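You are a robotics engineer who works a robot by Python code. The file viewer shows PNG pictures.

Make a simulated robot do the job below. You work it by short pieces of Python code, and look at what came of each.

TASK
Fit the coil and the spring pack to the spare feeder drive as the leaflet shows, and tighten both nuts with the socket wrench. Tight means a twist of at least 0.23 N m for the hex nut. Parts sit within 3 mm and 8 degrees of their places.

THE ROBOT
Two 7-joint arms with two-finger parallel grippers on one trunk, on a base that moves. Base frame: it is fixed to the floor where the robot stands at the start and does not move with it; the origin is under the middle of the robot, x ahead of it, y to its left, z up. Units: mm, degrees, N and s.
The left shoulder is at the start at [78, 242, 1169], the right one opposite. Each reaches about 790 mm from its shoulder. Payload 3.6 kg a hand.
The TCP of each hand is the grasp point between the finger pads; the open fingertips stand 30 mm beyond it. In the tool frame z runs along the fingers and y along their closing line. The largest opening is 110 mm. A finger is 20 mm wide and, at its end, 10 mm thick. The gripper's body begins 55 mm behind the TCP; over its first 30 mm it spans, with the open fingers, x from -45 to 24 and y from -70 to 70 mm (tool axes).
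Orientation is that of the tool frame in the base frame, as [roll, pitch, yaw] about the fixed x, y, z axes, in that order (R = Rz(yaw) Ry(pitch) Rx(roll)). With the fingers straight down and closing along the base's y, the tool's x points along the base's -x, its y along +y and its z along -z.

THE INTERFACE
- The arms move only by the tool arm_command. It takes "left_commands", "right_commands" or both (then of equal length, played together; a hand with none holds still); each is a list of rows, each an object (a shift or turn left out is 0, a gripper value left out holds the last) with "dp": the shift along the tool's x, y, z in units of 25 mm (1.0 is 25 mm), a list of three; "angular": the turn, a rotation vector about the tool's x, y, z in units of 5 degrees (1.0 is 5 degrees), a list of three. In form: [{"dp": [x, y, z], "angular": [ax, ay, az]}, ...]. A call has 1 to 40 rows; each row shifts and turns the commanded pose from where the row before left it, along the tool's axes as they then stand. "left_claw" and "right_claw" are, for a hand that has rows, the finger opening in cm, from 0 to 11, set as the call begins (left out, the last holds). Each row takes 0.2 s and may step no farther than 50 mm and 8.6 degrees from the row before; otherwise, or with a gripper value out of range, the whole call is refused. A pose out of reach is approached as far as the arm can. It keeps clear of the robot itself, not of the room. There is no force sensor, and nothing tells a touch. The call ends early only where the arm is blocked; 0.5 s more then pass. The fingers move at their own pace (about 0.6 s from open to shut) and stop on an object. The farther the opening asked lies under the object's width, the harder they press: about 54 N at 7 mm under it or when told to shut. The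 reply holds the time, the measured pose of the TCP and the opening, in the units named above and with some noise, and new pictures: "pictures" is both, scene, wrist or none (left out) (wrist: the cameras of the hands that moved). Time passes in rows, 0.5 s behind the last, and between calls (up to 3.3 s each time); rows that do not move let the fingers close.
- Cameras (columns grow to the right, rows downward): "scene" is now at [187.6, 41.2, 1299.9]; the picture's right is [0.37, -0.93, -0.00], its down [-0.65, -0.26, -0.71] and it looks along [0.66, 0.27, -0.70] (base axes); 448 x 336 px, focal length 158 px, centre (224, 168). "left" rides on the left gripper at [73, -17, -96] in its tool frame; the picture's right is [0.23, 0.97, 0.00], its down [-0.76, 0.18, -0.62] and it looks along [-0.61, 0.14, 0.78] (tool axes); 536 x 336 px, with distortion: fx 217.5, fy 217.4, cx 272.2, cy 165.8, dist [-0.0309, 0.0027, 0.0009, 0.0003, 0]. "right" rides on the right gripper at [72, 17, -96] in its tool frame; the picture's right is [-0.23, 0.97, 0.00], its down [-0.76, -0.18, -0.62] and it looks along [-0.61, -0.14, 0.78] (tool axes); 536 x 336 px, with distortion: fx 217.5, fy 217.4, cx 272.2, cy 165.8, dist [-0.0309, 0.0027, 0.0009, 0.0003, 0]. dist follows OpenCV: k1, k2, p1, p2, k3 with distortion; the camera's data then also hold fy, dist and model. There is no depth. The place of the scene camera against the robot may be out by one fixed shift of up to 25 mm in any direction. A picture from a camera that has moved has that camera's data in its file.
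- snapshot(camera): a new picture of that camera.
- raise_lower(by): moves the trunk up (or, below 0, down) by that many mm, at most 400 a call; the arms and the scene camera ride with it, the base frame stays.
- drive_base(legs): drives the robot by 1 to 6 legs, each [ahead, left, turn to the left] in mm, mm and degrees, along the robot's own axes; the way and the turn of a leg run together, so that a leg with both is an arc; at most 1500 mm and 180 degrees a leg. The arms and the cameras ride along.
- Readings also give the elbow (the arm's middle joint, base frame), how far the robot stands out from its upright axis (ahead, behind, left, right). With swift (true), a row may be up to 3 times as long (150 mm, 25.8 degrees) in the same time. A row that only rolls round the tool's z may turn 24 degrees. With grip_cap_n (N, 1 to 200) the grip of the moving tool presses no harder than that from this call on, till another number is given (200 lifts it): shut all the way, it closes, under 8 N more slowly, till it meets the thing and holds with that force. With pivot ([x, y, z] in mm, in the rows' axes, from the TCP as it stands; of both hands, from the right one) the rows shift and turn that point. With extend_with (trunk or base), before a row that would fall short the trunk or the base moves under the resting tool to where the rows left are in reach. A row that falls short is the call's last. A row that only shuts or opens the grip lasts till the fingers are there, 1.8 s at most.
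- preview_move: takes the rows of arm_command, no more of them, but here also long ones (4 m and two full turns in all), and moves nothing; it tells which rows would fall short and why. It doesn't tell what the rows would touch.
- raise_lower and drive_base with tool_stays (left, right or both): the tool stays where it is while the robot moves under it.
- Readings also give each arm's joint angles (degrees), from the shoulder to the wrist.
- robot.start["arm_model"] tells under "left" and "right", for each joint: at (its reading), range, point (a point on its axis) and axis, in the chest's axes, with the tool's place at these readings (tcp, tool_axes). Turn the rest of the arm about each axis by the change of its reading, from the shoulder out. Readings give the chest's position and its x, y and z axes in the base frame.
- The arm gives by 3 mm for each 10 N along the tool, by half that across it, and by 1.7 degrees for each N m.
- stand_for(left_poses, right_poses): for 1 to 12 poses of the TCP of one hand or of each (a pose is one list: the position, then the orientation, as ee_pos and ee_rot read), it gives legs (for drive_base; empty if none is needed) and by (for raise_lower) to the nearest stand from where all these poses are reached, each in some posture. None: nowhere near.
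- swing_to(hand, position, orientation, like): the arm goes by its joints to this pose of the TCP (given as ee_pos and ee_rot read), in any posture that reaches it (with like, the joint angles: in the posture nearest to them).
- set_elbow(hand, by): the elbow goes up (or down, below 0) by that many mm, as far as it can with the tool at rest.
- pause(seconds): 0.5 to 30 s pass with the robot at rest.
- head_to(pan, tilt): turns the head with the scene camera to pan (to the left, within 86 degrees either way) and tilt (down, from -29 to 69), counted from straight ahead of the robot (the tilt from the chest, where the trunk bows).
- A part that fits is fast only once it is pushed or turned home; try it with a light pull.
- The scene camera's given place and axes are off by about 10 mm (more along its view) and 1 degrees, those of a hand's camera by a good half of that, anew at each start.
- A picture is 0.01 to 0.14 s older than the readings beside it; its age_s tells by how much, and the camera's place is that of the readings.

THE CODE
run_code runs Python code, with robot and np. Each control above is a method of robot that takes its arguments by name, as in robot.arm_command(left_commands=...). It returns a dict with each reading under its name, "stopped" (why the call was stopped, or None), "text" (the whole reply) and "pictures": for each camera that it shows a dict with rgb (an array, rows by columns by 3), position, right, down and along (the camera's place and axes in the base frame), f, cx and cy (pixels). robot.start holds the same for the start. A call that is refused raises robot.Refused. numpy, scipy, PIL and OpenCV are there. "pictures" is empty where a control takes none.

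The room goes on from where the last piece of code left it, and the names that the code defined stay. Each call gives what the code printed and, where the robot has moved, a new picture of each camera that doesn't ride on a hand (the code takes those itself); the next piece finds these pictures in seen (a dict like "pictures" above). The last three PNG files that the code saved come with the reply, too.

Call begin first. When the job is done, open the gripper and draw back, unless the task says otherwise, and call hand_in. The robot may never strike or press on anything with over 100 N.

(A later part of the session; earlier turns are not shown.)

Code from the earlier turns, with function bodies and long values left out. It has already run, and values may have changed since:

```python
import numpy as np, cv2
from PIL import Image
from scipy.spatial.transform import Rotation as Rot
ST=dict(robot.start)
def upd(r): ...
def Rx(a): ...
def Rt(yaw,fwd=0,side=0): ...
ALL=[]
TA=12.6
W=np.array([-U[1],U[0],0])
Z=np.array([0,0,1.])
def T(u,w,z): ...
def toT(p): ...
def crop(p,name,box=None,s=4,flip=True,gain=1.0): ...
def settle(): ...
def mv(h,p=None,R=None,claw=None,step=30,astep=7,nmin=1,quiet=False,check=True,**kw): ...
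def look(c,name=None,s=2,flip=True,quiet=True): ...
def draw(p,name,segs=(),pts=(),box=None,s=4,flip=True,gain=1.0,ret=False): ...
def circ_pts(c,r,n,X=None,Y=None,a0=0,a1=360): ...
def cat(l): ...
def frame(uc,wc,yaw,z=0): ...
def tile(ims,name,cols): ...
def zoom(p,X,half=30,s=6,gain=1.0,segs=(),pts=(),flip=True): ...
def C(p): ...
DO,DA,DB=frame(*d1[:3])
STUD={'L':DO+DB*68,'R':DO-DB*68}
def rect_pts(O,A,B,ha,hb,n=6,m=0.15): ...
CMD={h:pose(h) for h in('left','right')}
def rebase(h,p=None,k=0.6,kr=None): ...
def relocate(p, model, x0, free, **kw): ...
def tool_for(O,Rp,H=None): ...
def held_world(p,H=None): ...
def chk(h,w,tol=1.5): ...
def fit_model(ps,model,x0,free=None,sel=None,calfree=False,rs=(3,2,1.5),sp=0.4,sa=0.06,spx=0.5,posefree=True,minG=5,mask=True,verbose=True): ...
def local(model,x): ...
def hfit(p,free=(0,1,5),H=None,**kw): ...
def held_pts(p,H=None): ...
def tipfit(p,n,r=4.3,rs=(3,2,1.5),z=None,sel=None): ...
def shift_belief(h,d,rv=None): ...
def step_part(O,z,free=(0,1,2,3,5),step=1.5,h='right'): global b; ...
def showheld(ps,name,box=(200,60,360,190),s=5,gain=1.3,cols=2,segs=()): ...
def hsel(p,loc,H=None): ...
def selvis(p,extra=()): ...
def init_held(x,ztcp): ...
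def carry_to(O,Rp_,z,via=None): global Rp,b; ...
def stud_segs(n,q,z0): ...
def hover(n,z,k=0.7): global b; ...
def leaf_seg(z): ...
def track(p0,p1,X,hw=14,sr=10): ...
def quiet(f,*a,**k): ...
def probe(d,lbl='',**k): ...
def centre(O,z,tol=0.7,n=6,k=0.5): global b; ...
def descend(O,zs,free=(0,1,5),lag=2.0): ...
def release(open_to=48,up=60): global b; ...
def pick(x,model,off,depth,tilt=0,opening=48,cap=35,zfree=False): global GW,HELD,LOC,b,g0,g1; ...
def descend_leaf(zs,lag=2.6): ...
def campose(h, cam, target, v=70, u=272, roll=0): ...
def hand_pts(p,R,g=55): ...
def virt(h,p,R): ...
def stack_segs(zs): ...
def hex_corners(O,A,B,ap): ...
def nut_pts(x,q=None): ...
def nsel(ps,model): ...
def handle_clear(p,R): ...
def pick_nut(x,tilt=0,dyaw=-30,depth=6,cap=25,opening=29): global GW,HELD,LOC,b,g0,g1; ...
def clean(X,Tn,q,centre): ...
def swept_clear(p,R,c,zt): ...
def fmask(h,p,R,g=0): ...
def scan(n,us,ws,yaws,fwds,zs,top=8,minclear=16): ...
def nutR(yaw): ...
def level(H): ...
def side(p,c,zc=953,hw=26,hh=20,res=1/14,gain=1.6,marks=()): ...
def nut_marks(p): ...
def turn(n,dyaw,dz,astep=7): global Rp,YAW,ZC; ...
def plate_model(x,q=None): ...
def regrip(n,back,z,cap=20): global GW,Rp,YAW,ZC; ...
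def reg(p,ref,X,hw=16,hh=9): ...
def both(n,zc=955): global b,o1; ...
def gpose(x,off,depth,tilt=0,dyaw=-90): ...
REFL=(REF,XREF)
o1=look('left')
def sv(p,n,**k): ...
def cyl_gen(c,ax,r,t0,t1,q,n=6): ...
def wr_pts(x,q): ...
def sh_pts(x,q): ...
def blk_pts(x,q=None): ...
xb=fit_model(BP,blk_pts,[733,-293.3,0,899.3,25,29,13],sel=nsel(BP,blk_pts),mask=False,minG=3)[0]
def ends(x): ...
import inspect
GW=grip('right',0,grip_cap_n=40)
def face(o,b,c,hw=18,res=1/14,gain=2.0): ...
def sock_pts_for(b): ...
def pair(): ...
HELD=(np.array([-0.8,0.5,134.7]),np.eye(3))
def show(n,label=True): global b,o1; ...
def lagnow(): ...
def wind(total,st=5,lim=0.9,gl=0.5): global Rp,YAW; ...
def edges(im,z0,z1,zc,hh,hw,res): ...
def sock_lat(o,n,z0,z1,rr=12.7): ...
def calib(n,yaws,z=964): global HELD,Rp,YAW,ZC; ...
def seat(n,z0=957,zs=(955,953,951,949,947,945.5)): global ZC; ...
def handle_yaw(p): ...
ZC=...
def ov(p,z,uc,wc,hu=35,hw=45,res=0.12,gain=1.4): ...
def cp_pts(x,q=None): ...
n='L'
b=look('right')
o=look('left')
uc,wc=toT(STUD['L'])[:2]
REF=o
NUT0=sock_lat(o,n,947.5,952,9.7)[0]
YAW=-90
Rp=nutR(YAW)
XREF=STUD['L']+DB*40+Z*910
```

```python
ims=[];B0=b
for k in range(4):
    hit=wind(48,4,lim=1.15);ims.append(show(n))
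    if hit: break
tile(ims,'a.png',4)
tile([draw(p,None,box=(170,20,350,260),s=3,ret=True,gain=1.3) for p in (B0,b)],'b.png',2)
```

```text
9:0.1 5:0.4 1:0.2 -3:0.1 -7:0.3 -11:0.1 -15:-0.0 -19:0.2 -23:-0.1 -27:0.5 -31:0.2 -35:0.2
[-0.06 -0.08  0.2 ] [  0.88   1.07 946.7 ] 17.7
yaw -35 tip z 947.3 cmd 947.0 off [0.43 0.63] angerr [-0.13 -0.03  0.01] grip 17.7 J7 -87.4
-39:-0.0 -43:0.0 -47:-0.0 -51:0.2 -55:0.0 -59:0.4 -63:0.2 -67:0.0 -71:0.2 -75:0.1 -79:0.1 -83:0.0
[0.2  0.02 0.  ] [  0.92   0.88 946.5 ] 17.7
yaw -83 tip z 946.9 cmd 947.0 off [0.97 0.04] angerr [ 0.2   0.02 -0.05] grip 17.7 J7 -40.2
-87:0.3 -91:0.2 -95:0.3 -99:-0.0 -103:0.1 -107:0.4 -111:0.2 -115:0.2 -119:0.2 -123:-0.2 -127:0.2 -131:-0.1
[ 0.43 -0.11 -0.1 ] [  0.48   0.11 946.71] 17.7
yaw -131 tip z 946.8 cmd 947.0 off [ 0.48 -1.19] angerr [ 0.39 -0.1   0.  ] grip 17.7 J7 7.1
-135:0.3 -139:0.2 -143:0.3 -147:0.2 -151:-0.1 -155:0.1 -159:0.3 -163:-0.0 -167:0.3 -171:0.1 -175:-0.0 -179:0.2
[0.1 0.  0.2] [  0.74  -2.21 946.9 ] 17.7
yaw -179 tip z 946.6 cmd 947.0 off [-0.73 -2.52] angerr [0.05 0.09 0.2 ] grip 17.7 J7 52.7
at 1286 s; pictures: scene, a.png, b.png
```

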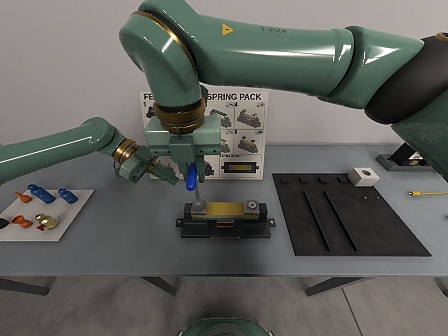

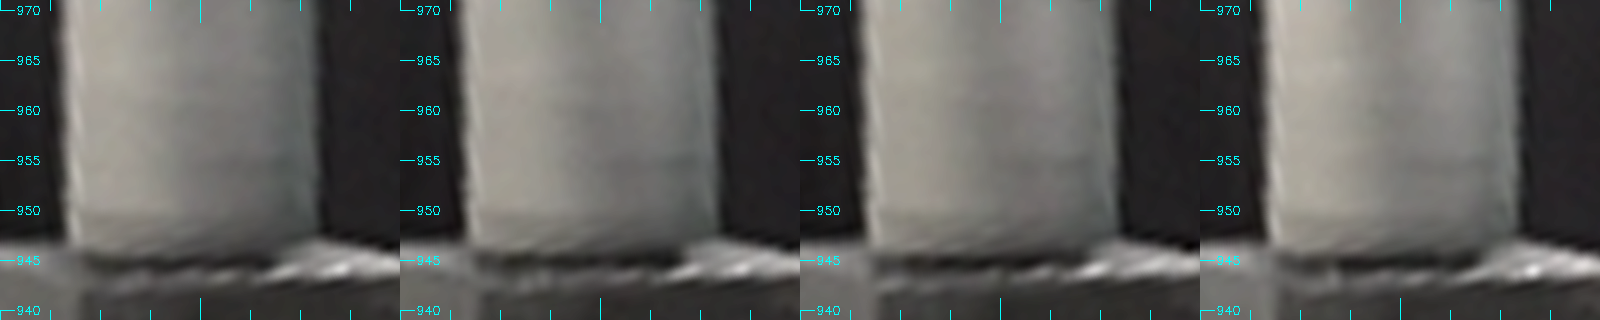

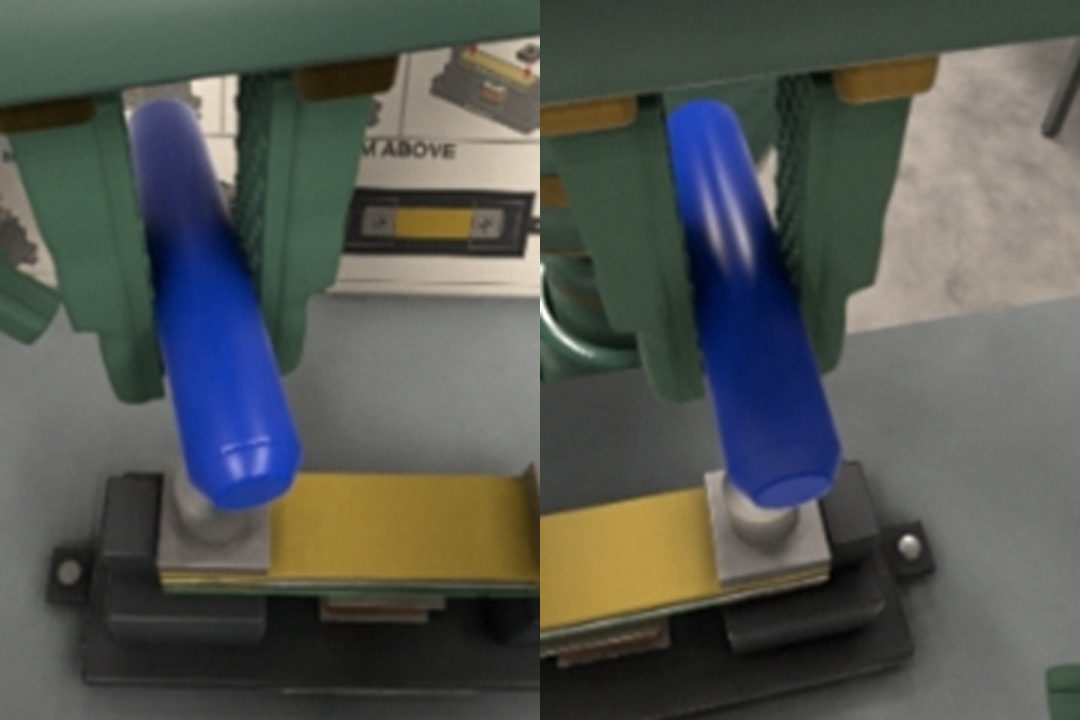

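```python
ims=[];B0=b
for k in range(2):
    hit=wind(52,4,lim=1.0);ims.append(show(n))
    if hit: break
tile(ims,'a.png',4)
tile([draw(p,None,box=(170,20,350,260),s=3,ret=True,gain=1.3) for p in (B0,b)],'b.png',2);print(hit)
```

```text
-183:0.2 -187:0.1 -191:-0.1 -195:-0.0 -199:-0.1 -203:0.1 -207:0.0 -211:0.2 -215:0.1 -219:0.2 -223:0.2 -227:0.2 -231:0.2
[0.3  0.11 0.2 ] [ -2.15  -1.63 946.  ] 17.7
yaw -231 tip z 946.4 cmd 947.0 off [-2.51 -0.88] angerr [0.46 0.22 0.16] grip 17.7 J7 101.4
-235:0.1 -239:0.3 -243:0.4 -247:-0.1 -251:0.2 -255:0.1 -259:-0.1 -263:0.1 -267:0.2 -271:-0.1 -275:0.2 -279:0.3 -283:0.1
[0.  0.  0.1] [ -0.94  -0.37 947.  ] 17.7
yaw -283 tip z 947.6 cmd 947.0 off [-1.48 -0.07] angerr [-0.04 -0.02  0.03] grip 17.7 J7 148.4
False
at 1306 s; pictures: scene, a.png, b.png
```

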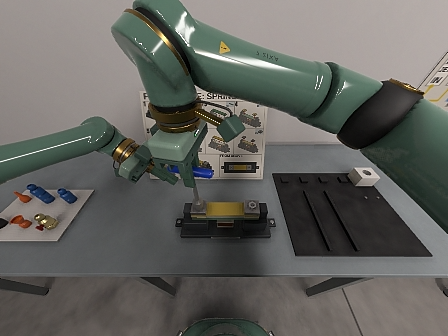

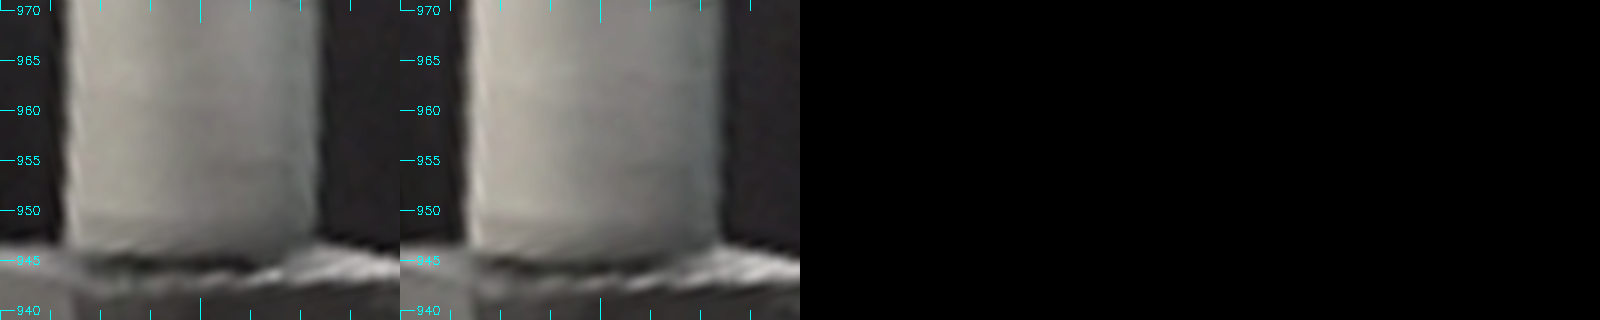

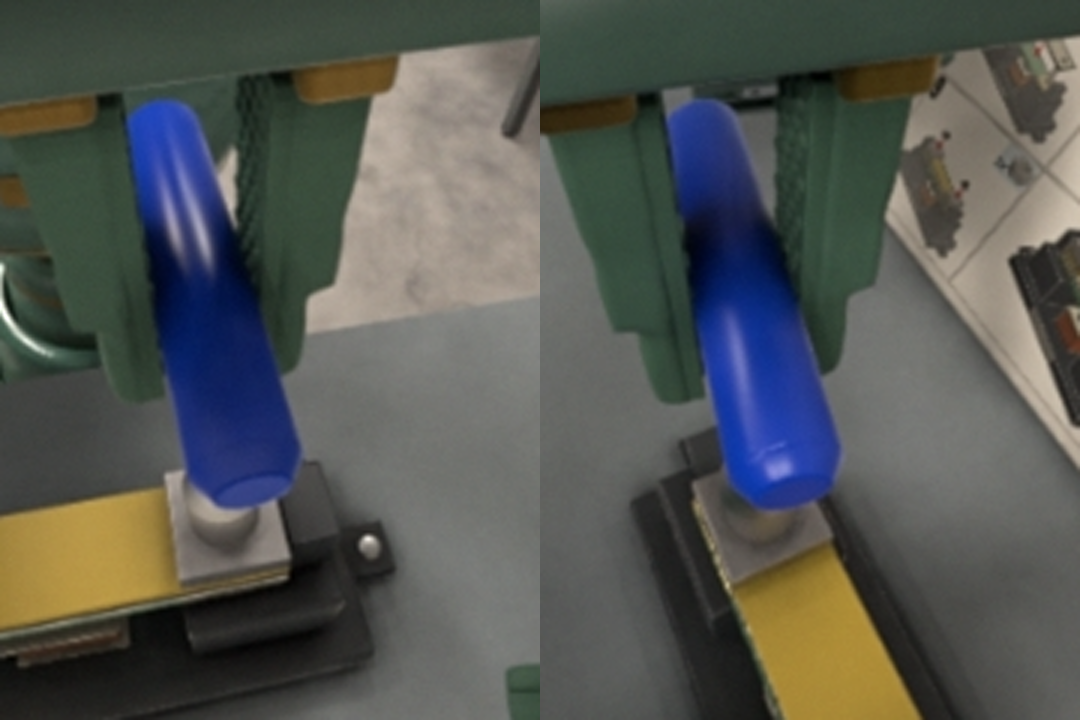

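```python
ims=[]
YAW+=2;Rp=nutR(YAW);mv('right',*tool_for(STUD[n]+Z*ZC,Rp),quiet=True,check=False)
for ZC in (951,957,965):
    mv('right',*tool_for(STUD[n]+Z*ZC,Rp),step=1.5,quiet=True);ims.append(show(n))
tile(ims,'a.png',4)
tile([side(reg(p,REF,XREF),STUD[n],950,hw=16,hh=11,res=1/22) for p in (REF,o1)],'b.png',2)
calib(n,[-281,-180,-80,20],z=965)
```

```text
yaw -281 tip z 951.0 cmd 951.0 off [-0.54 -0.56] angerr [-0.12 -0.11 -0.07] grip 17.7 J7 146.6
yaw -281 tip z 956.5 cmd 957.0 off [-1.02 -0.7 ] angerr [-0.15 -0.01 -0.09] grip 17.7 J7 144.8
yaw -281 tip z 963.9 cmd 965.0 off [-1.88 -0.67] angerr [-0.17 -0.05 -0.08] grip 17.7 J7 144.3
-281 seen -1.03 pred 1.43 rad 12.52
-281 seen -1.03 pred 1.39 rad 12.53
-180 seen 2.21 pred 1.56 rad 12.53
-180 seen 2.23 pred 1.57 rad 12.52
-80 seen 1.20 pred 1.70 rad 12.41
-80 seen 1.23 pred 1.74 rad 12.37
20 seen -1.08 pred 1.43 rad 12.51
20 seen -0.96 pred 1.54 rad 12.49
corr [-1.01 -1.48 -0.89] res [-0.35 -0.31  0.02  0.03 -0.27 -0.29  0.14  0.14]
[ -0.84  -3.15 134.7 ]
at 1327 s; pictures: scene, a.png, b.png
```

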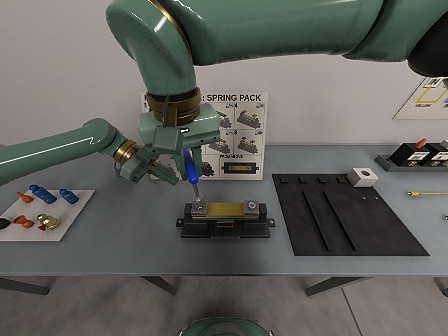

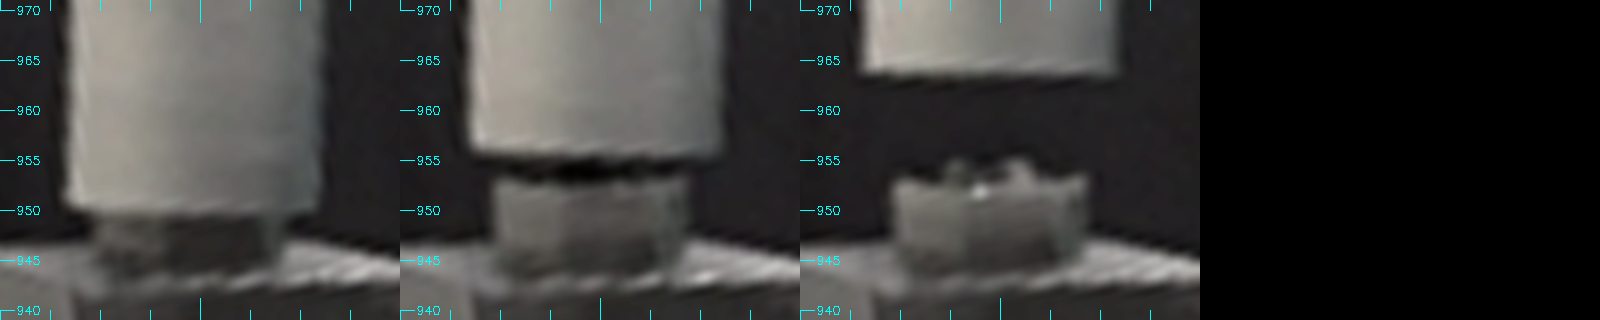

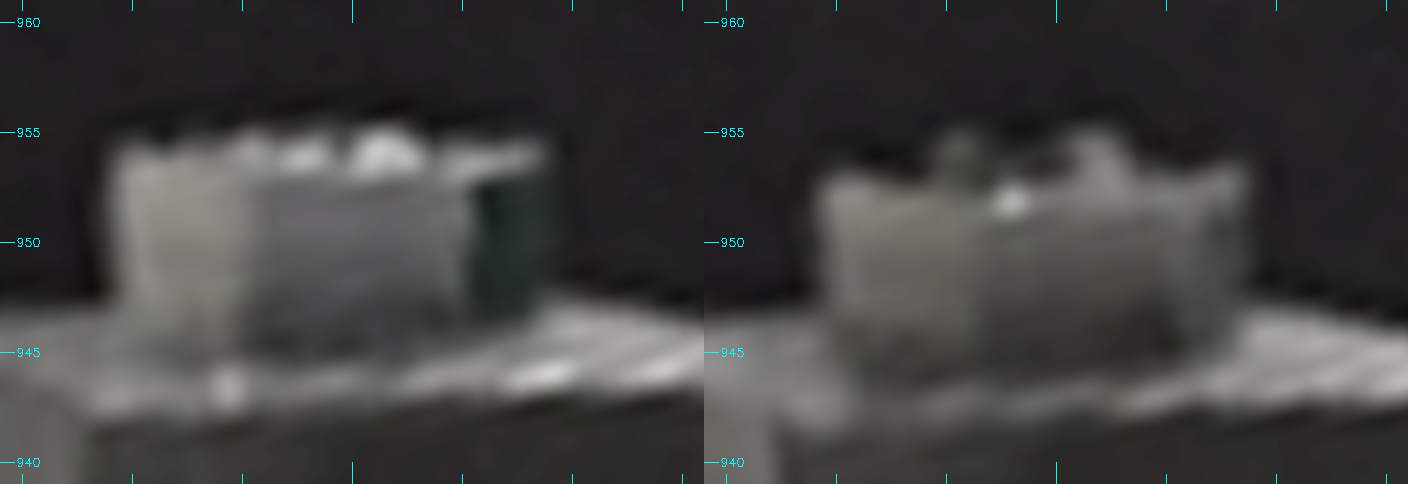

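```python
HELD=(HELD[0],Rx(1.25));print(HELD[1][:,2]*134)
def nutR(yaw): return Rt(TA+yaw)
YAW=20.5;Rp=nutR(YAW);mv('right',*tool_for(STUD[n]+Z*962,Rp),step=2,quiet=True);quiet(rebase,'right',None,0.6)
seat(n,zs=(955,953,951,949,947))
```

```text
[  0.    -2.92 133.97]
part at z 956.0 off [-0.88 -1.23 -0.95] ang [-0.07  0.   -0.22]
part at z 956.8 off [-0.69 -0.12 -0.22] ang [-0.03  0.16  0.26]
part at z 957.5 off [-0.24 -0.38  0.48] ang [0.   0.13 0.26]
yaw 20 tip z 957.5 cmd 957.0 off [-0.25 -0.37] angerr [0.   0.13 0.26] grip 17.7 J7 -142.7
side -0.68
yaw 20 tip z 955.1 cmd 955.0 off [-0.71  0.52] angerr [-0.05  0.14  0.25] grip 17.7 J7 -142.4
yaw 20 tip z 953.8 cmd 953.0 off [-0.72  0.04] angerr [-0.06  0.16  0.23] grip 17.7 J7 -142.2
yaw 20 tip z 950.5 cmd 951.0 off [-0.06 -0.79] angerr [0.08 0.02 0.33] grip 17.7 J7 -141.9
yaw 20 tip z 949.0 cmd 949.0 off [0.13 0.42] angerr [-0.33 -0.08  0.24] grip 17.7 J7 -141.9
yaw 20 tip z 947.5 cmd 947.0 off [-0.25 -0.14] angerr [-0.21 -0.12  0.3 ] grip 17.7 J7 -141.6
at 1338 s; pictures: scene, a.png
```

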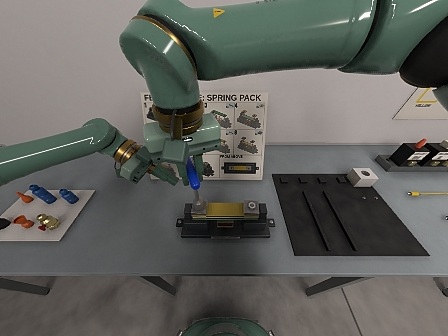

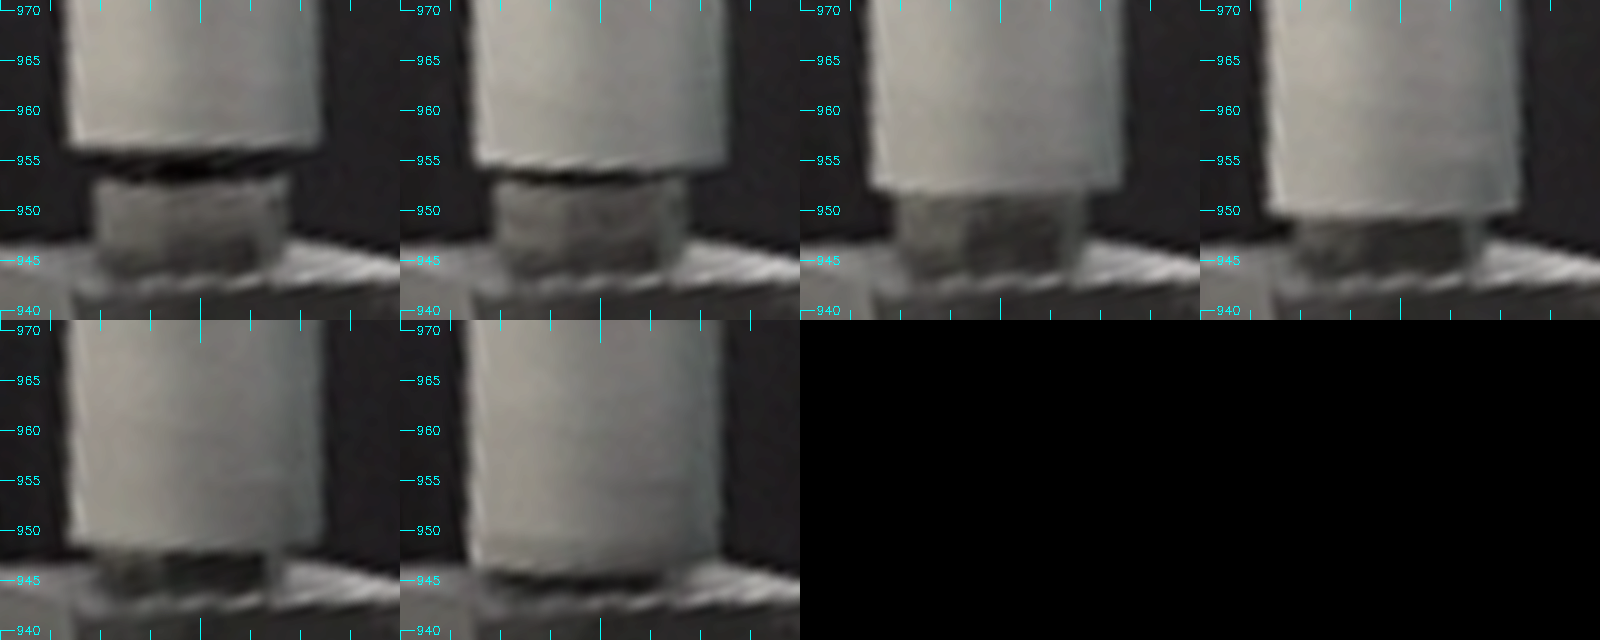

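```python
ims=[];B0=b
for k in range(4):
    hit=wind(36,3,lim=1.1,gl=0.7);ims.append(show(n))
    if hit: break
tile(ims,'a.png',4);handle_yaw(b)
tile([draw(p,None,box=(170,20,350,260),s=3,ret=True,gain=1.3) for p in (B0,b)],'b.png',2);print(hit)
```

```text
18:0.2 14:0.1 12:-0.0 8:0.2 6:0.2 2:0.3 -0:0.1 -4:0.2 -6:0.2 -10:0.2 -12:0.1 -16:0.2
[0.1  0.18 0.2 ] [ -0.42  -0.32 947.06] 17.7
yaw -16 tip z 946.8 cmd 947.0 off [-0.39  0.04] angerr [0.08 0.12 0.09] grip 17.7 J7 -105.3
-18:0.2 -22:0.2 -24:0.1 -28:0.1 -30:-0.0 -34:0.3 -36:0.2 -40:0.2 -42:0.2 -46:-0.0 -48:0.1 -52:0.3
[ 0.16 -0.2   0.3 ] [ -0.12  -0.92 946.66] 17.7
yaw -52 tip z 947.2 cmd 947.0 off [-0.26 -1.03] angerr [ 0.24 -0.16  0.15] grip 17.7 J7 -69.5
-54:-0.0 -58:0.2 -60:0.1 -64:0.4 -66:-0.0 -70:0.3 -72:0.3 -76:0.1 -78:-0.0 -82:0.4 -84:0.3 -88:0.2
[ 0.4  -0.03  0.2 ] [ -0.78  -0.15 946.56] 17.7
yaw -88 tip z 945.9 cmd 947.0 off [-1.15 -1.02] angerr [ 0.43 -0.04  0.03] grip 17.8 J7 -34.7
-90:0.1 -94:0.6 -96:0.0 -100:0.4 -102:0.3 -106:0.9 -108:1.3
stop [ 0.43 -0.3   1.3 ] [ -1.29   0.84 946.26] 19.1
yaw -108 tip z 946.0 cmd 947.0 off [-1.55  0.3 ] angerr [ 0.38 -0.25  1.21] grip 19.1 J7 -15.5
hand yaw -107.3 handle in hand 4.1 (y 0.1, n 20) -> handle yaw -103.2
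True
at 1369 s; pictures: scene, a.png, b.png
```

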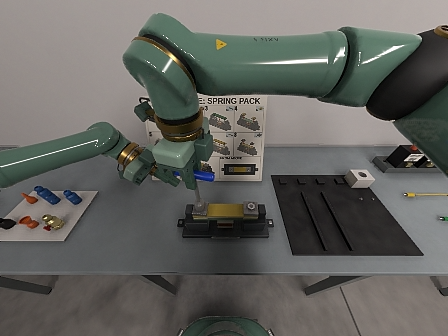

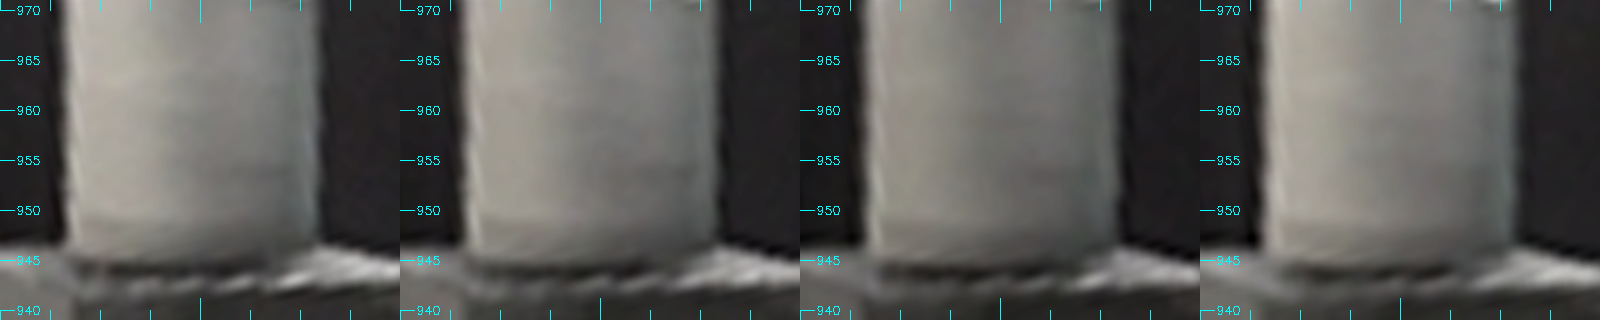

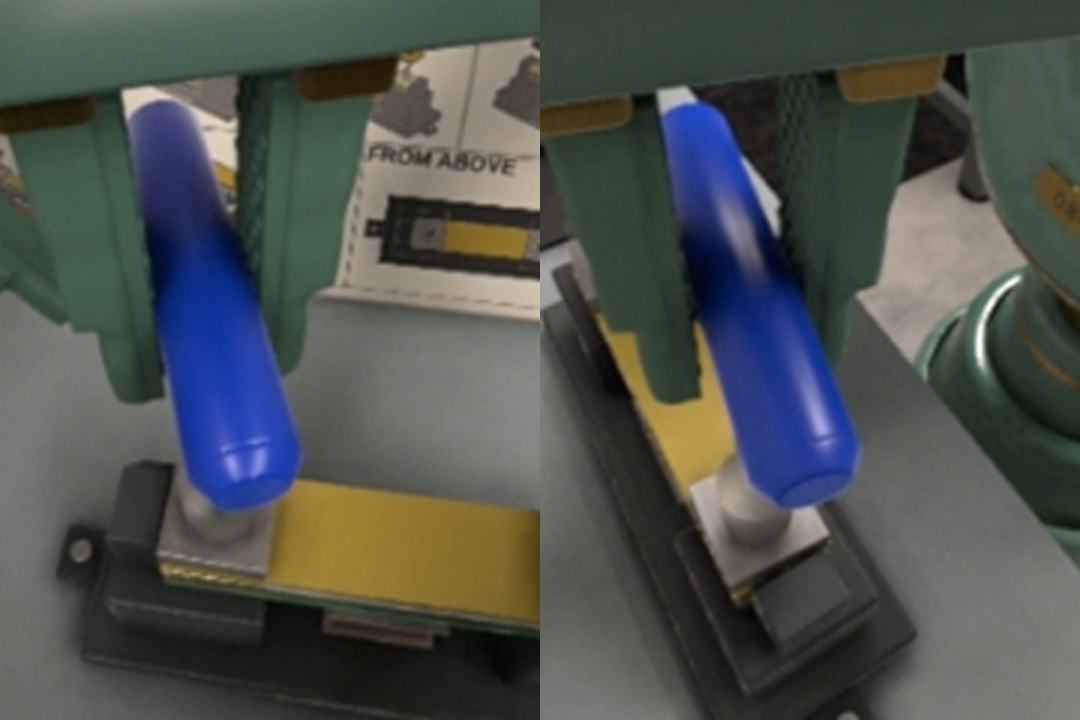

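```python
YAW-=3;Rp=nutR(YAW);mv('right',*tool_for(STUD[n]+Z*ZC,Rp),astep=1.5,quiet=True,check=False)
upd(robot.pause(seconds=1.0));b=quiet(look,'right');print(lagnow(),ST['right_grip_width']);hy=handle_yaw(b)
assert abs(hy+103.2)<1
for YAW in (-107.5,-104.5,-103,-102):
    Rp=nutR(YAW);mv('right',*tool_for(STUD[n]+Z*ZC,Rp),astep=1.5,quiet=True,check=False);print(YAW,lagnow(),ST['right_grip_width'])
ims=[show(n)];handle_yaw(b)
for ZC in (950,954):
    mv('right',*tool_for(STUD[n]+Z*ZC,Rp),step=1.5,quiet=True);ims.append(show(n))
tile(ims,'a.png',4)
```

```text
(array([0.09, 0.23, 1.2 ]), array([ -2.05,   0.04, 946.27])) 19.9
hand yaw -110.3 handle in hand 7.0 (y -0.0, n 19) -> handle yaw -103.3
-107.5 (array([0.01, 0.36, 0.3 ]), array([ -2.46,  -0.35, 946.27])) 19.3
-104.5 (array([0.33, 0.07, 0.1 ]), array([ -2.27,   0.3 , 946.36])) 18.3
-103 (array([ 0.33,  0.08, -0.4 ]), array([ -2.46,   0.33, 946.36])) 18.3
-102 (array([ 0.09, -0.07,  0.1 ]), array([ -2.51,  -1.17, 945.46])) 18.0
yaw -102 tip z 945.9 cmd 947.0 off [-2.29 -1.63] angerr [ 0.07 -0.05  0.1 ] grip 18.0 J7 -20.9
hand yaw -101.9 handle in hand -0.2 (y -0.2, n 22) -> handle yaw -102.0
yaw -102 tip z 949.5 cmd 950.0 off [-1.81 -0.42] angerr [0.   0.01 0.03] grip 18.0 J7 -21.3
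yaw -102 tip z 953.1 cmd 954.0 off [-1.48 -1.49] angerr [0.14 0.04 0.05] grip 18.0 J7 -21.5
at 1378 s; pictures: scene, a.png
```

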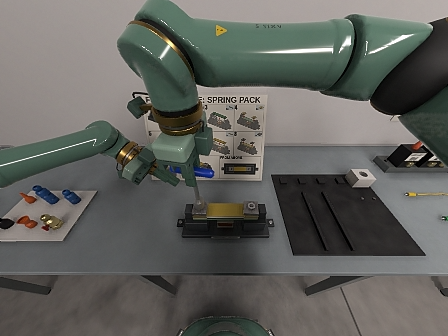

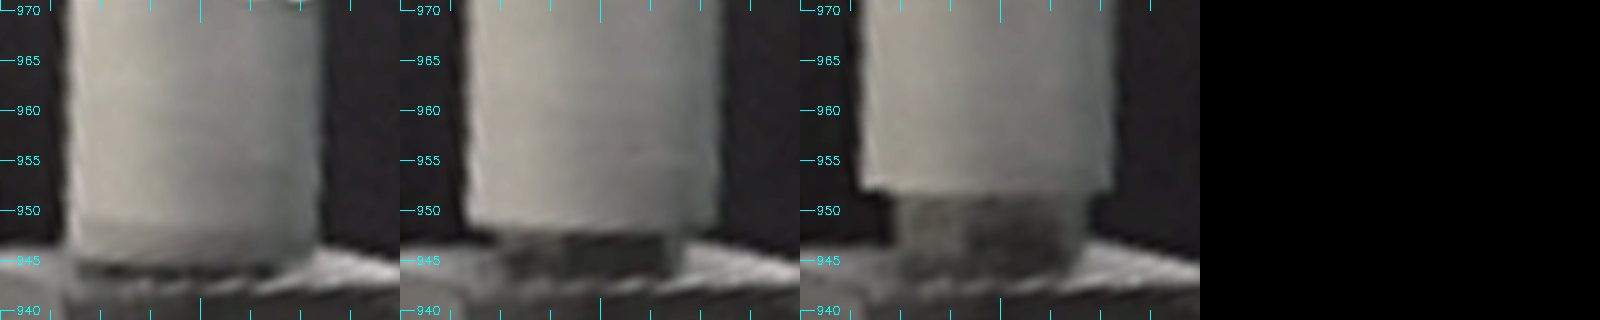

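```python
ZC=965;mv('right',*tool_for(STUD[n]+Z*ZC,Rp),step=2,quiet=True);show(n);TIGHT_L=o1
calib(n,[-190,-100,-10],z=965)
YAW=-90;Rp=nutR(YAW)
mv('right',*tool_for(STUD['L']+Z*975,Rp),step=6,quiet=True)
mv('right',*tool_for(STUD['L']-W*45+Z*975,Rp),step=6);chk('right',GW)
settle();b=look('right');rebase('right',b)
uc,wc=toT(STUD['L'])[:2]
xL=fit_model([b],cp_pts,[uc,wc,-4,944.6,19.2,19.1],free=[0,1,2,4,5],posefree=False,mask=False,rs=(2,1.5,1.2))[0]
tile([ov(b,953,uc,wc),side(reg(TIGHT_L,REF,XREF),STUD['L'],945,hw=30,hh=22,res=1/13)],'a.png',2);TOPL=b
```

```text
yaw -102 tip z 965.2 cmd 965.0 off [-3.52 -0.3 ] angerr [0.1  0.07 0.04] grip 17.9 J7 -22.3
-190 seen 0.52 pred 3.61 rad 12.43
-190 seen 0.51 pred 3.59 rad 12.45
-100 seen -0.87 pred 2.09 rad 12.56
-100 seen -1.00 pred 2.07 rad 12.57
-10 seen 2.58 pred 1.75 rad 12.63
-10 seen 2.60 pred 1.78 rad 12.63
corr [ 1.39  2.52 -0.91] res [-0.23 -0.22  0.05 -0.05 -0.22 -0.23]
[  0.55  -0.63 134.7 ]
right T [ 570.82  219.46 1108.2 ] err [-3.28 -0.94 -1.48] ang [ 0.2   0.05 -0.2 ] grip 17.9 J [ 116   10  -87  102 -110  112  -34]
pic 614 right
rebase right [-3.12 -1.05 -1.87] [ 0.14  0.1  -0.17]
fit [576.55 266.45  -3.73 944.6   19.2   19.01] sd [0.13 0.12 0.58 0.13 0.12] n 32 med px 0.05
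at 1398 s; pictures: scene, a.png
```

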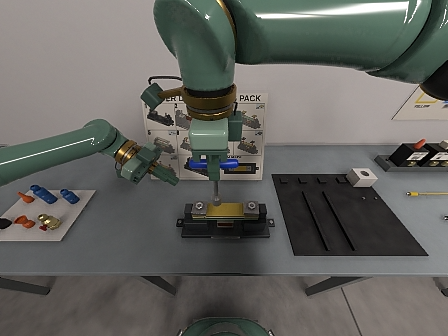

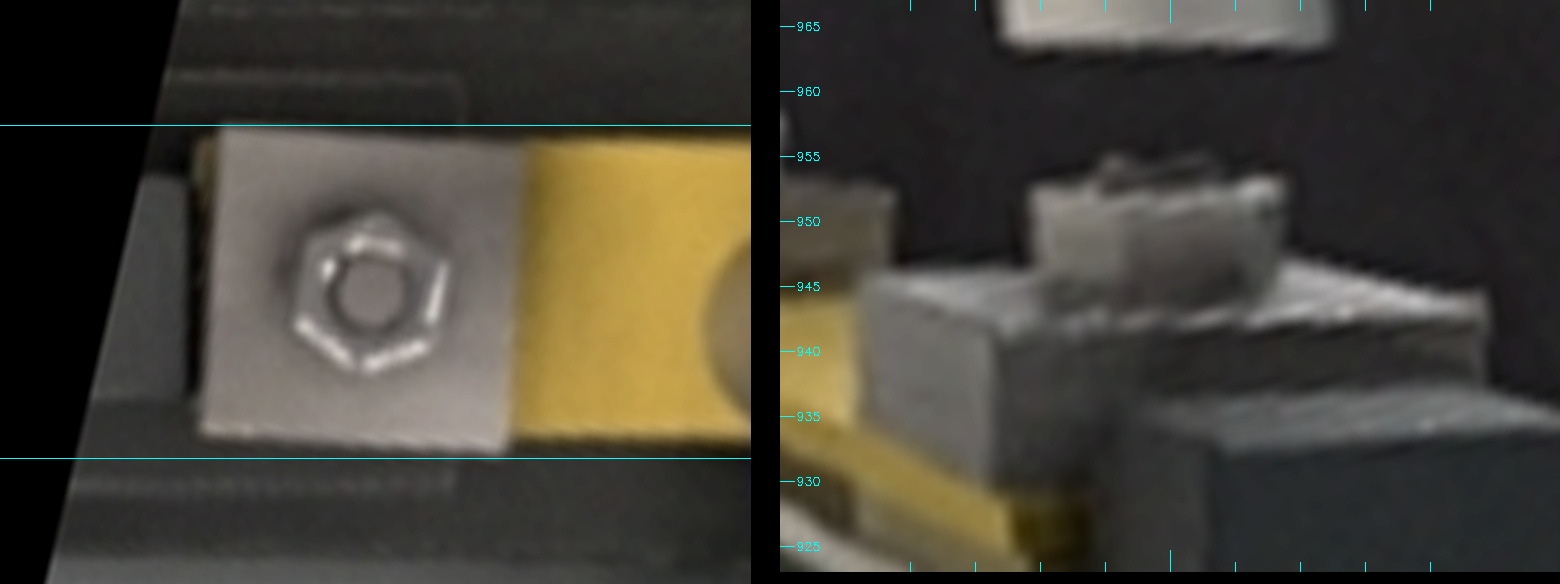

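```python
HELD=(HELD[0],Rx(0.2));n='R';YAW=-97.5;Rp=nutR(YAW)
mv('right',*tool_for(STUD['R']+Z*975,Rp),step=8);chk('right',GW)
mv('left',T(664,226,970),Rt(TA-105,55),step=10)
settle();b=look('right');rebase('right',b);o=look('left')
REF=o;XREF=STUD['R']+DA*30+DB*10+Z*913
mv('right',*tool_for(STUD['R']+Z*962,Rp),step=3,quiet=True);quiet(rebase,'right',None,0.6)
ZC=957;d=centre(STUD[n],ZC,tol=0.6);ims=[show(n)];print('side %.2f'%sock_lat(o1,n,ZC+2,ZC+8)[0])
ims.append(zoom(REF,XREF,20,8,2.0,pts=[XREF]));tile(ims,'a.png',2)
```

```text
right T [ 575.23  130.56 1109.1 ] err [-0.56  1.17 -0.6 ] ang [ 0.28 -0.14 -0.1 ] grip 17.9 J [ 118   26  -87  113 -108  115  -33]
left T [663.6  227.01 968.4 ] err [-0.4   1.01 -1.6 ] ang [ 0.11  0.03 -0.28] grip 0.0 J [ 86  36 -87  93 145 -63 -50]
pic 615 right
rebase right [-1.88 -0.22  0.24] [ 0.23 -0.17 -0.13]
pic 616 left
part at z 957.0 off [ 0.22 -0.39  0.01] ang [-0.19 -0.02  0.06]
part at z 957.0 off [ 0.24 -0.34 -0.04] ang [-0.19 -0.02  0.06]
yaw -98 tip z 957.0 cmd 957.0 off [ 0.24 -0.34] angerr [-0.19 -0.02  0.06] grip 17.9 J7 -32.0
side -0.11
at 1409 s; pictures: scene, a.png
```

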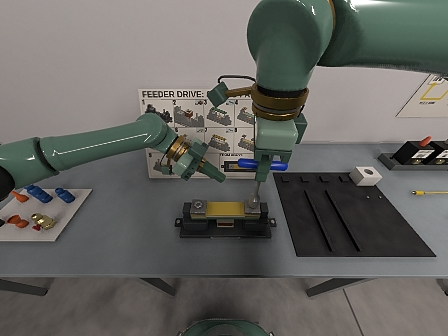

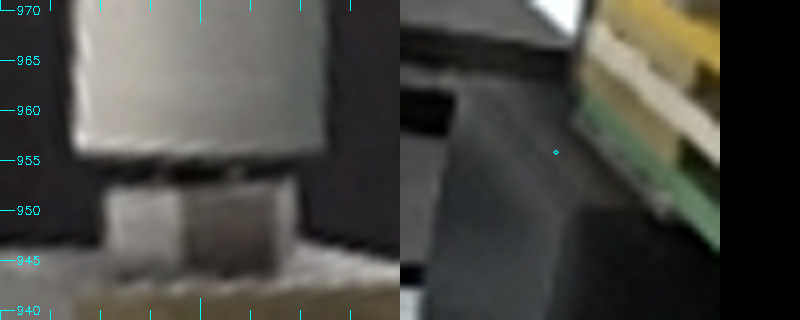

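```python
ok=seat(n,zs=(955,953,951,949,947));assert ok
hit=wind(20,2,lim=5,gl=1.2);ims=[show(n)];hy=handle_yaw(b)
```

```text
part at z 957.0 off [ 0.24 -0.34 -0.04] ang [-0.19 -0.02  0.06]
part at z 957.0 off [ 0.24 -0.34 -0.04] ang [-0.19 -0.02  0.06]
yaw -98 tip z 957.0 cmd 957.0 off [ 0.22 -0.39] angerr [-0.19 -0.02  0.06] grip 17.9 J7 -32.0
side -0.06
yaw -98 tip z 955.0 cmd 955.0 off [-0.74 -0.57] angerr [-0.21 -0.03  0.06] grip 17.9 J7 -31.7
yaw -98 tip z 952.7 cmd 953.0 off [-0.19  1.12] angerr [-0.11 -0.07  0.1 ] grip 17.9 J7 -31.5
yaw -98 tip z 950.8 cmd 951.0 off [0.61 0.16] angerr [-0.06 -0.14  0.11] grip 17.9 J7 -31.4
yaw -98 tip z 948.4 cmd 949.0 off [ 0.66 -0.35] angerr [-0.11 -0.08  0.08] grip 17.9 J7 -31.1
yaw -98 tip z 947.5 cmd 947.0 off [0.26 0.8 ] angerr [-0.1  -0.14  0.07] grip 17.9 J7 -30.9
-100:0.1 -102:0.5 -104:0.8 -106:1.4 -108:0.4
stop [-0.16  0.15  0.4 ] [ -0.12   1.66 947.7 ] 19.6
yaw -108 tip z 947.7 cmd 947.0 off [-0.04  1.03] angerr [-0.24  0.2   0.35] grip 19.6 J7 -21.6
hand yaw -107.2 handle in hand 5.6 (y 0.0, n 24) -> handle yaw -101.5
at 1421 s; pictures: scene, a.png
```

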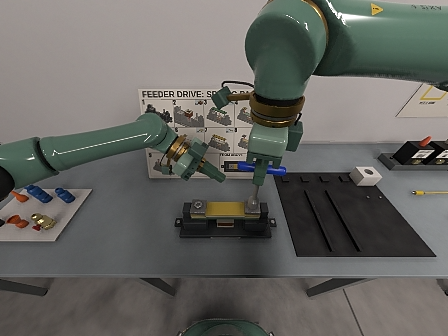

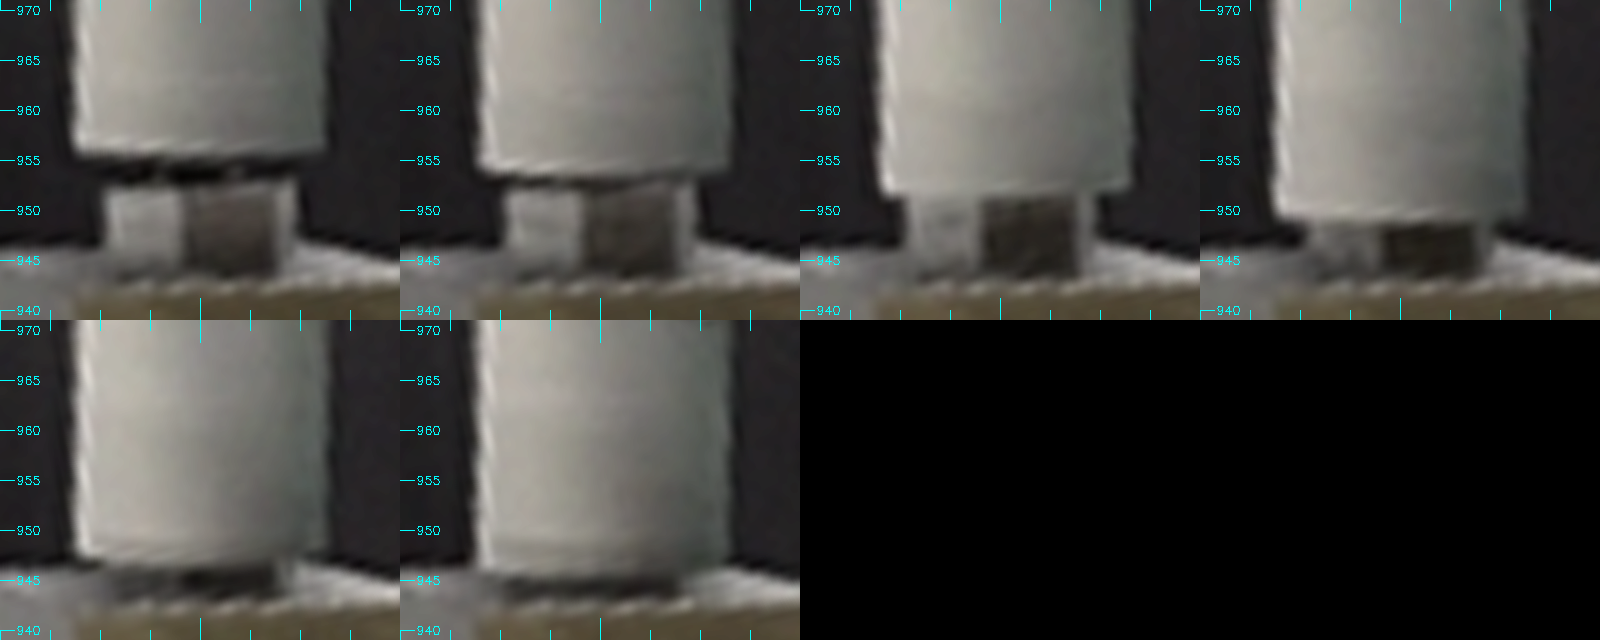

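```python
YAW-=2.5;Rp=nutR(YAW);mv('right',*tool_for(STUD[n]+Z*ZC,Rp),astep=1.5,quiet=True,check=False);print(lagnow(),ST['right_grip_width'])
upd(robot.pause(seconds=1.0));b=quiet(look,'right');print(lagnow(),ST['right_grip_width']);hy=handle_yaw(b)
assert abs(hy+101.6)<1
for YAW in (-106,-103,-101.5,-100.3):
    Rp=nutR(YAW);mv('right',*tool_for(STUD[n]+Z*ZC,Rp),astep=1.5,quiet=True,check=False);print(YAW,lagnow(),ST['right_grip_width'])
ims=[show(n)];handle_yaw(b)
for ZC in (950,954,965):
    mv('right',*tool_for(STUD[n]+Z*ZC,Rp),step=1.5,quiet=True);ims.append(show(n))
tile(ims,'a.png',4)
```

```text
(array([ 0.01,  0.32, -0.2 ]), array([ -0.37,   2.04, 947.7 ])) 20.6
(array([ 0.14,  0.38, -0.3 ]), array([  0.54,   1.09, 947.1 ])) 20.8
hand yaw -110.3 handle in hand 8.5 (y -0.1, n 17) -> handle yaw -101.7
-106 (array([0. , 0. , 0.2]), array([  0.99,   0.85, 947.1 ])) 19.1
-103 (array([0.16, 0.27, 0.  ]), array([  0.48,   1.  , 947.1 ])) 18.5
-101.5 (array([ 0.12,  0.08, -0.1 ]), array([  1.03,   0.96, 947.1 ])) 18.1
-100.3 (array([ 0.1 , -0.02, -0.3 ]), array([  1.05,   0.96, 947.1 ])) 17.9
yaw -100 tip z 947.0 cmd 947.0 off [0.57 1.06] angerr [ 0.1   0.01 -0.21] grip 17.9 J7 -28.0
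hand yaw -100.5 handle in hand 0.0 (y -0.1, n 23) -> handle yaw -100.5
yaw -100 tip z 947.4 cmd 950.0 off [0.55 1.04] angerr [ 0.13  0.11 -0.2 ] grip 17.9 J7 -28.0
yaw -100 tip z 953.6 cmd 954.0 off [-0.47  0.75] angerr [ 0.12  0.15 -0.07] grip 17.9 J7 -28.6
yaw -100 tip z 964.8 cmd 965.0 off [-0.79  0.41] angerr [ 0.14  0.15 -0.14] grip 17.9 J7 -29.7
at 1432 s; pictures: scene, a.png
```

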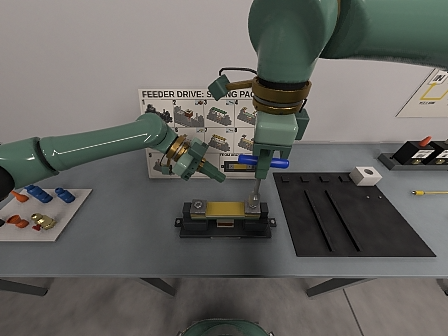

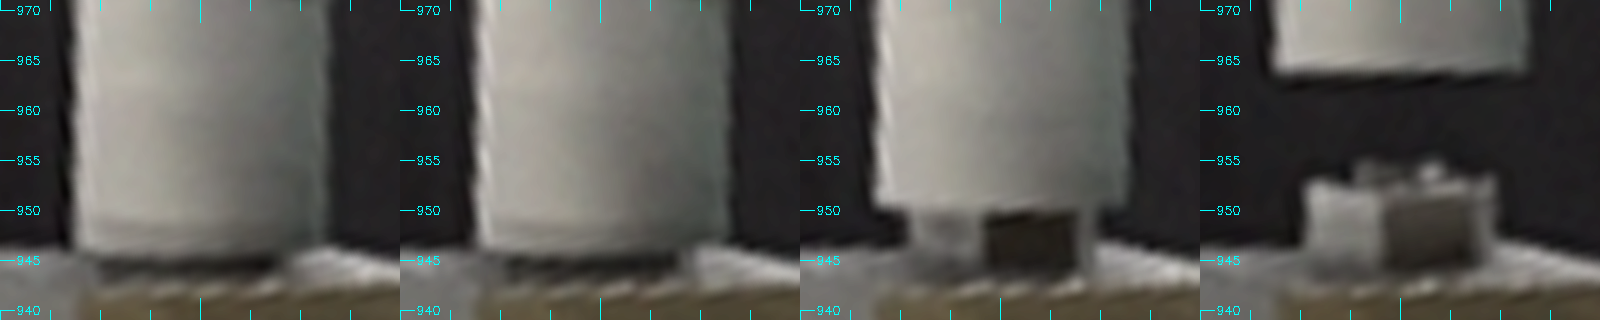

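```python
calib(n,[-190,-100,-10],z=965)
YAW=-90.3;Rp=nutR(YAW);HELD=(HELD[0],Rx(-np.degrees((HELD[0][1]+0.1)/134)));print(HELD[1][:,2]*134)
mv('right',*tool_for(STUD['R']+Z*980,Rp),step=6,quiet=True);chk('right',GW)
settle();b=look('right');rebase('right',b);CALB=b
mv('right',*tool_for(T(620,-100,975),Rp),step=10);chk('right',GW)
mv('right',*tool_for(T(690,-250,945),Rp),step=10);chk('right',GW)
HOLE=T(732.9,-293.4,0)
mv('right',*tool_for(HOLE+Z*922,Rp),step=6);chk('right',GW)
settle();b=look('right');rebase('right',b)
x2=relocate(b,blk_pts,xb,[0,1],rs=(4,2,1.5));O,R=held_world(b);print(toT(O))
draw(b,'a.png',segs=[circ_pts(O,12.55,40)[0],circ_pts(O+Z*24,12.55,40)[0]],pts=list(blk_pts(x2)[0]),box=(200,30,330,160),s=7,gain=1.1)
```

```text
-190 seen 1.76 pred 1.18 rad 12.60
-190 seen 1.84 pred 1.13 rad 12.61
-100 seen 0.66 pred 0.97 rad 12.54
-100 seen 0.60 pred 1.08 rad 12.52
-10 seen 0.09 pred 1.03 rad 12.63
-10 seen 0.12 pred 1.04 rad 12.66
corr [-0.83  0.06 -0.12] res [-0.09  0.03  0.09 -0.09 -0.04 -0.02]
[ -0.28  -0.57 134.7 ]
[  0.    -0.47 134.  ]
pic 659 right
rebase right [ 0.27 -0.42  0.69] [0.07 0.24 0.21]
right T [ 620.25  -99.4  1110.2 ] err [0.16 0.32 0.5 ] ang [ 0.2 -0.2 -0.2] grip 17.9 J [ 127   61 -101  112 -114  121  -80]
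right T [ 690.45 -250.65 1080.4 ] err [ 0.35 -0.94  0.7 ] ang [ 0.2 -0.1 -0.2] grip 17.9 J [ 125   64 -109   83 -119  118 -111]
right T [ 731.79 -294.02 1056.7 ] err [-1.21 -0.9  -0.  ] ang [ 0.3 -0.2 -0.2] grip 17.9 J [ 119   57 -109   64 -116  112 -121]
pic 660 right
rebase right [ 0.06 -1.46 -0.09] [ 0.26 -0.22 -0.2 ]
fit [ 733.54 -293.73   -0.37  899.27   25.26   30.19   12.98] sd [0.15 0.15] n 29 med px 0.06
[ 733.47 -294.24  921.91]
at 1461 s; pictures: scene, a.png
```

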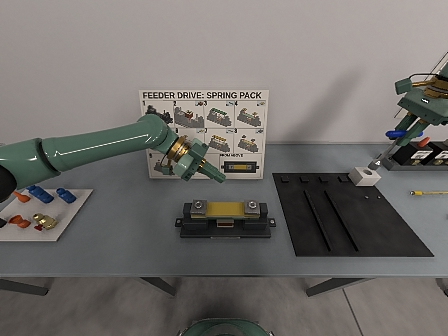

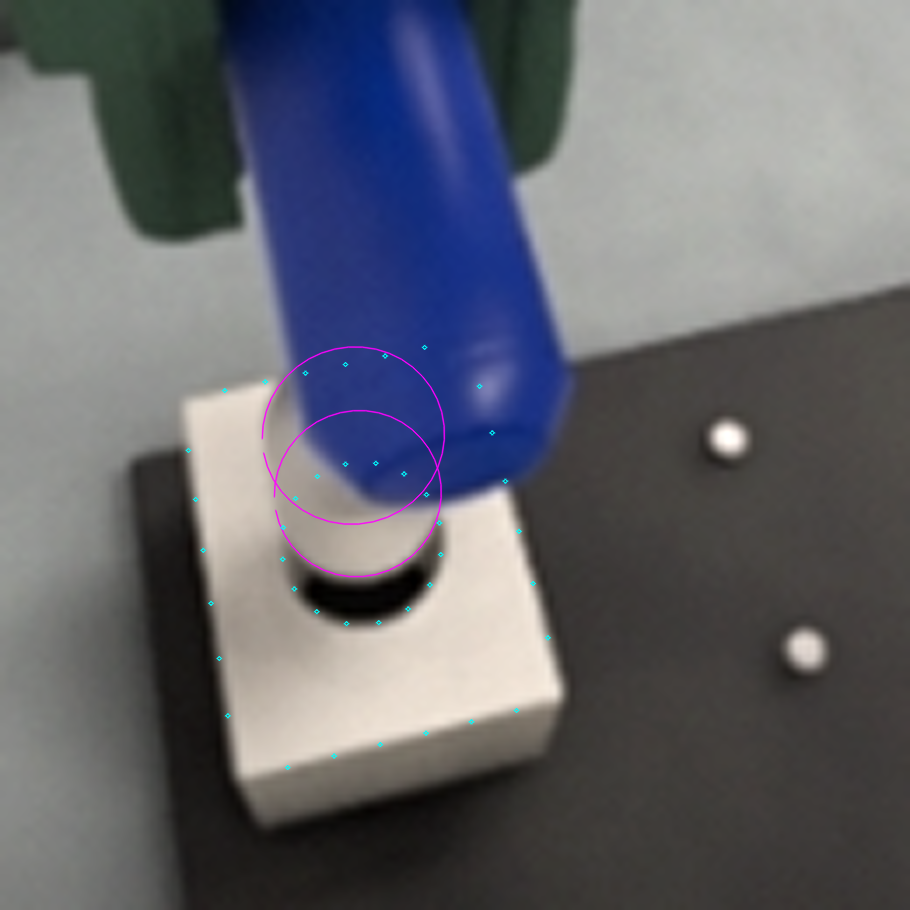

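```python
def tohole(z,step=2,fix=True):
    global b
    mv('right',*tool_for(HOLE+Z*z,Rp),step=step,quiet=True);settle();chk('right',GW);b=quiet(look,'right')
    x2=quiet(relocate,b,blk_pts,xb,[0,1],rs=(3,2,1.5));O,R=held_world(b);t=toT(O);rel=t[:2]-x2[:2]
    print('z %.1f cmd %.1f rel'%(t[2],z),rel,'ang',toT(np.degrees(Rot.from_matrix(R@Rp.T).as_rotvec())))
    if fix:
        c,Rc=CMD['right'];CMD['right']=(c+T(*(0.6*rel),0),Rc)
    return rel,t[2]-z,draw(b,None,segs=[circ_pts(O,12.55,40)[0]],pts=list(blk_pts(x2)[0]),box=(235,50,305,125),s=6,gain=1.0,ret=True)
ims=[]
for z in (910,904,902):
    rel,dz,im=tohole(z);ims.append(im)
for k in range(5):
    if np.linalg.norm(rel)<0.45: break
    rel,dz,im=tohole(902-0.2*(k+1))
ims.append(im);tile(ims,'a.png',4)
```

```text
z 909.9 cmd 910.0 rel [-0.26 -1.02] ang [-0.29 -0.12 -0.14]
z 905.4 cmd 904.0 rel [-0.12  0.35] ang [-0.34 -0.09 -0.18]
z 902.5 cmd 902.0 rel [ 0.33 -0.25] ang [-0.36 -0.09 -0.16]
at 1466 s; pictures: scene, a.png
```

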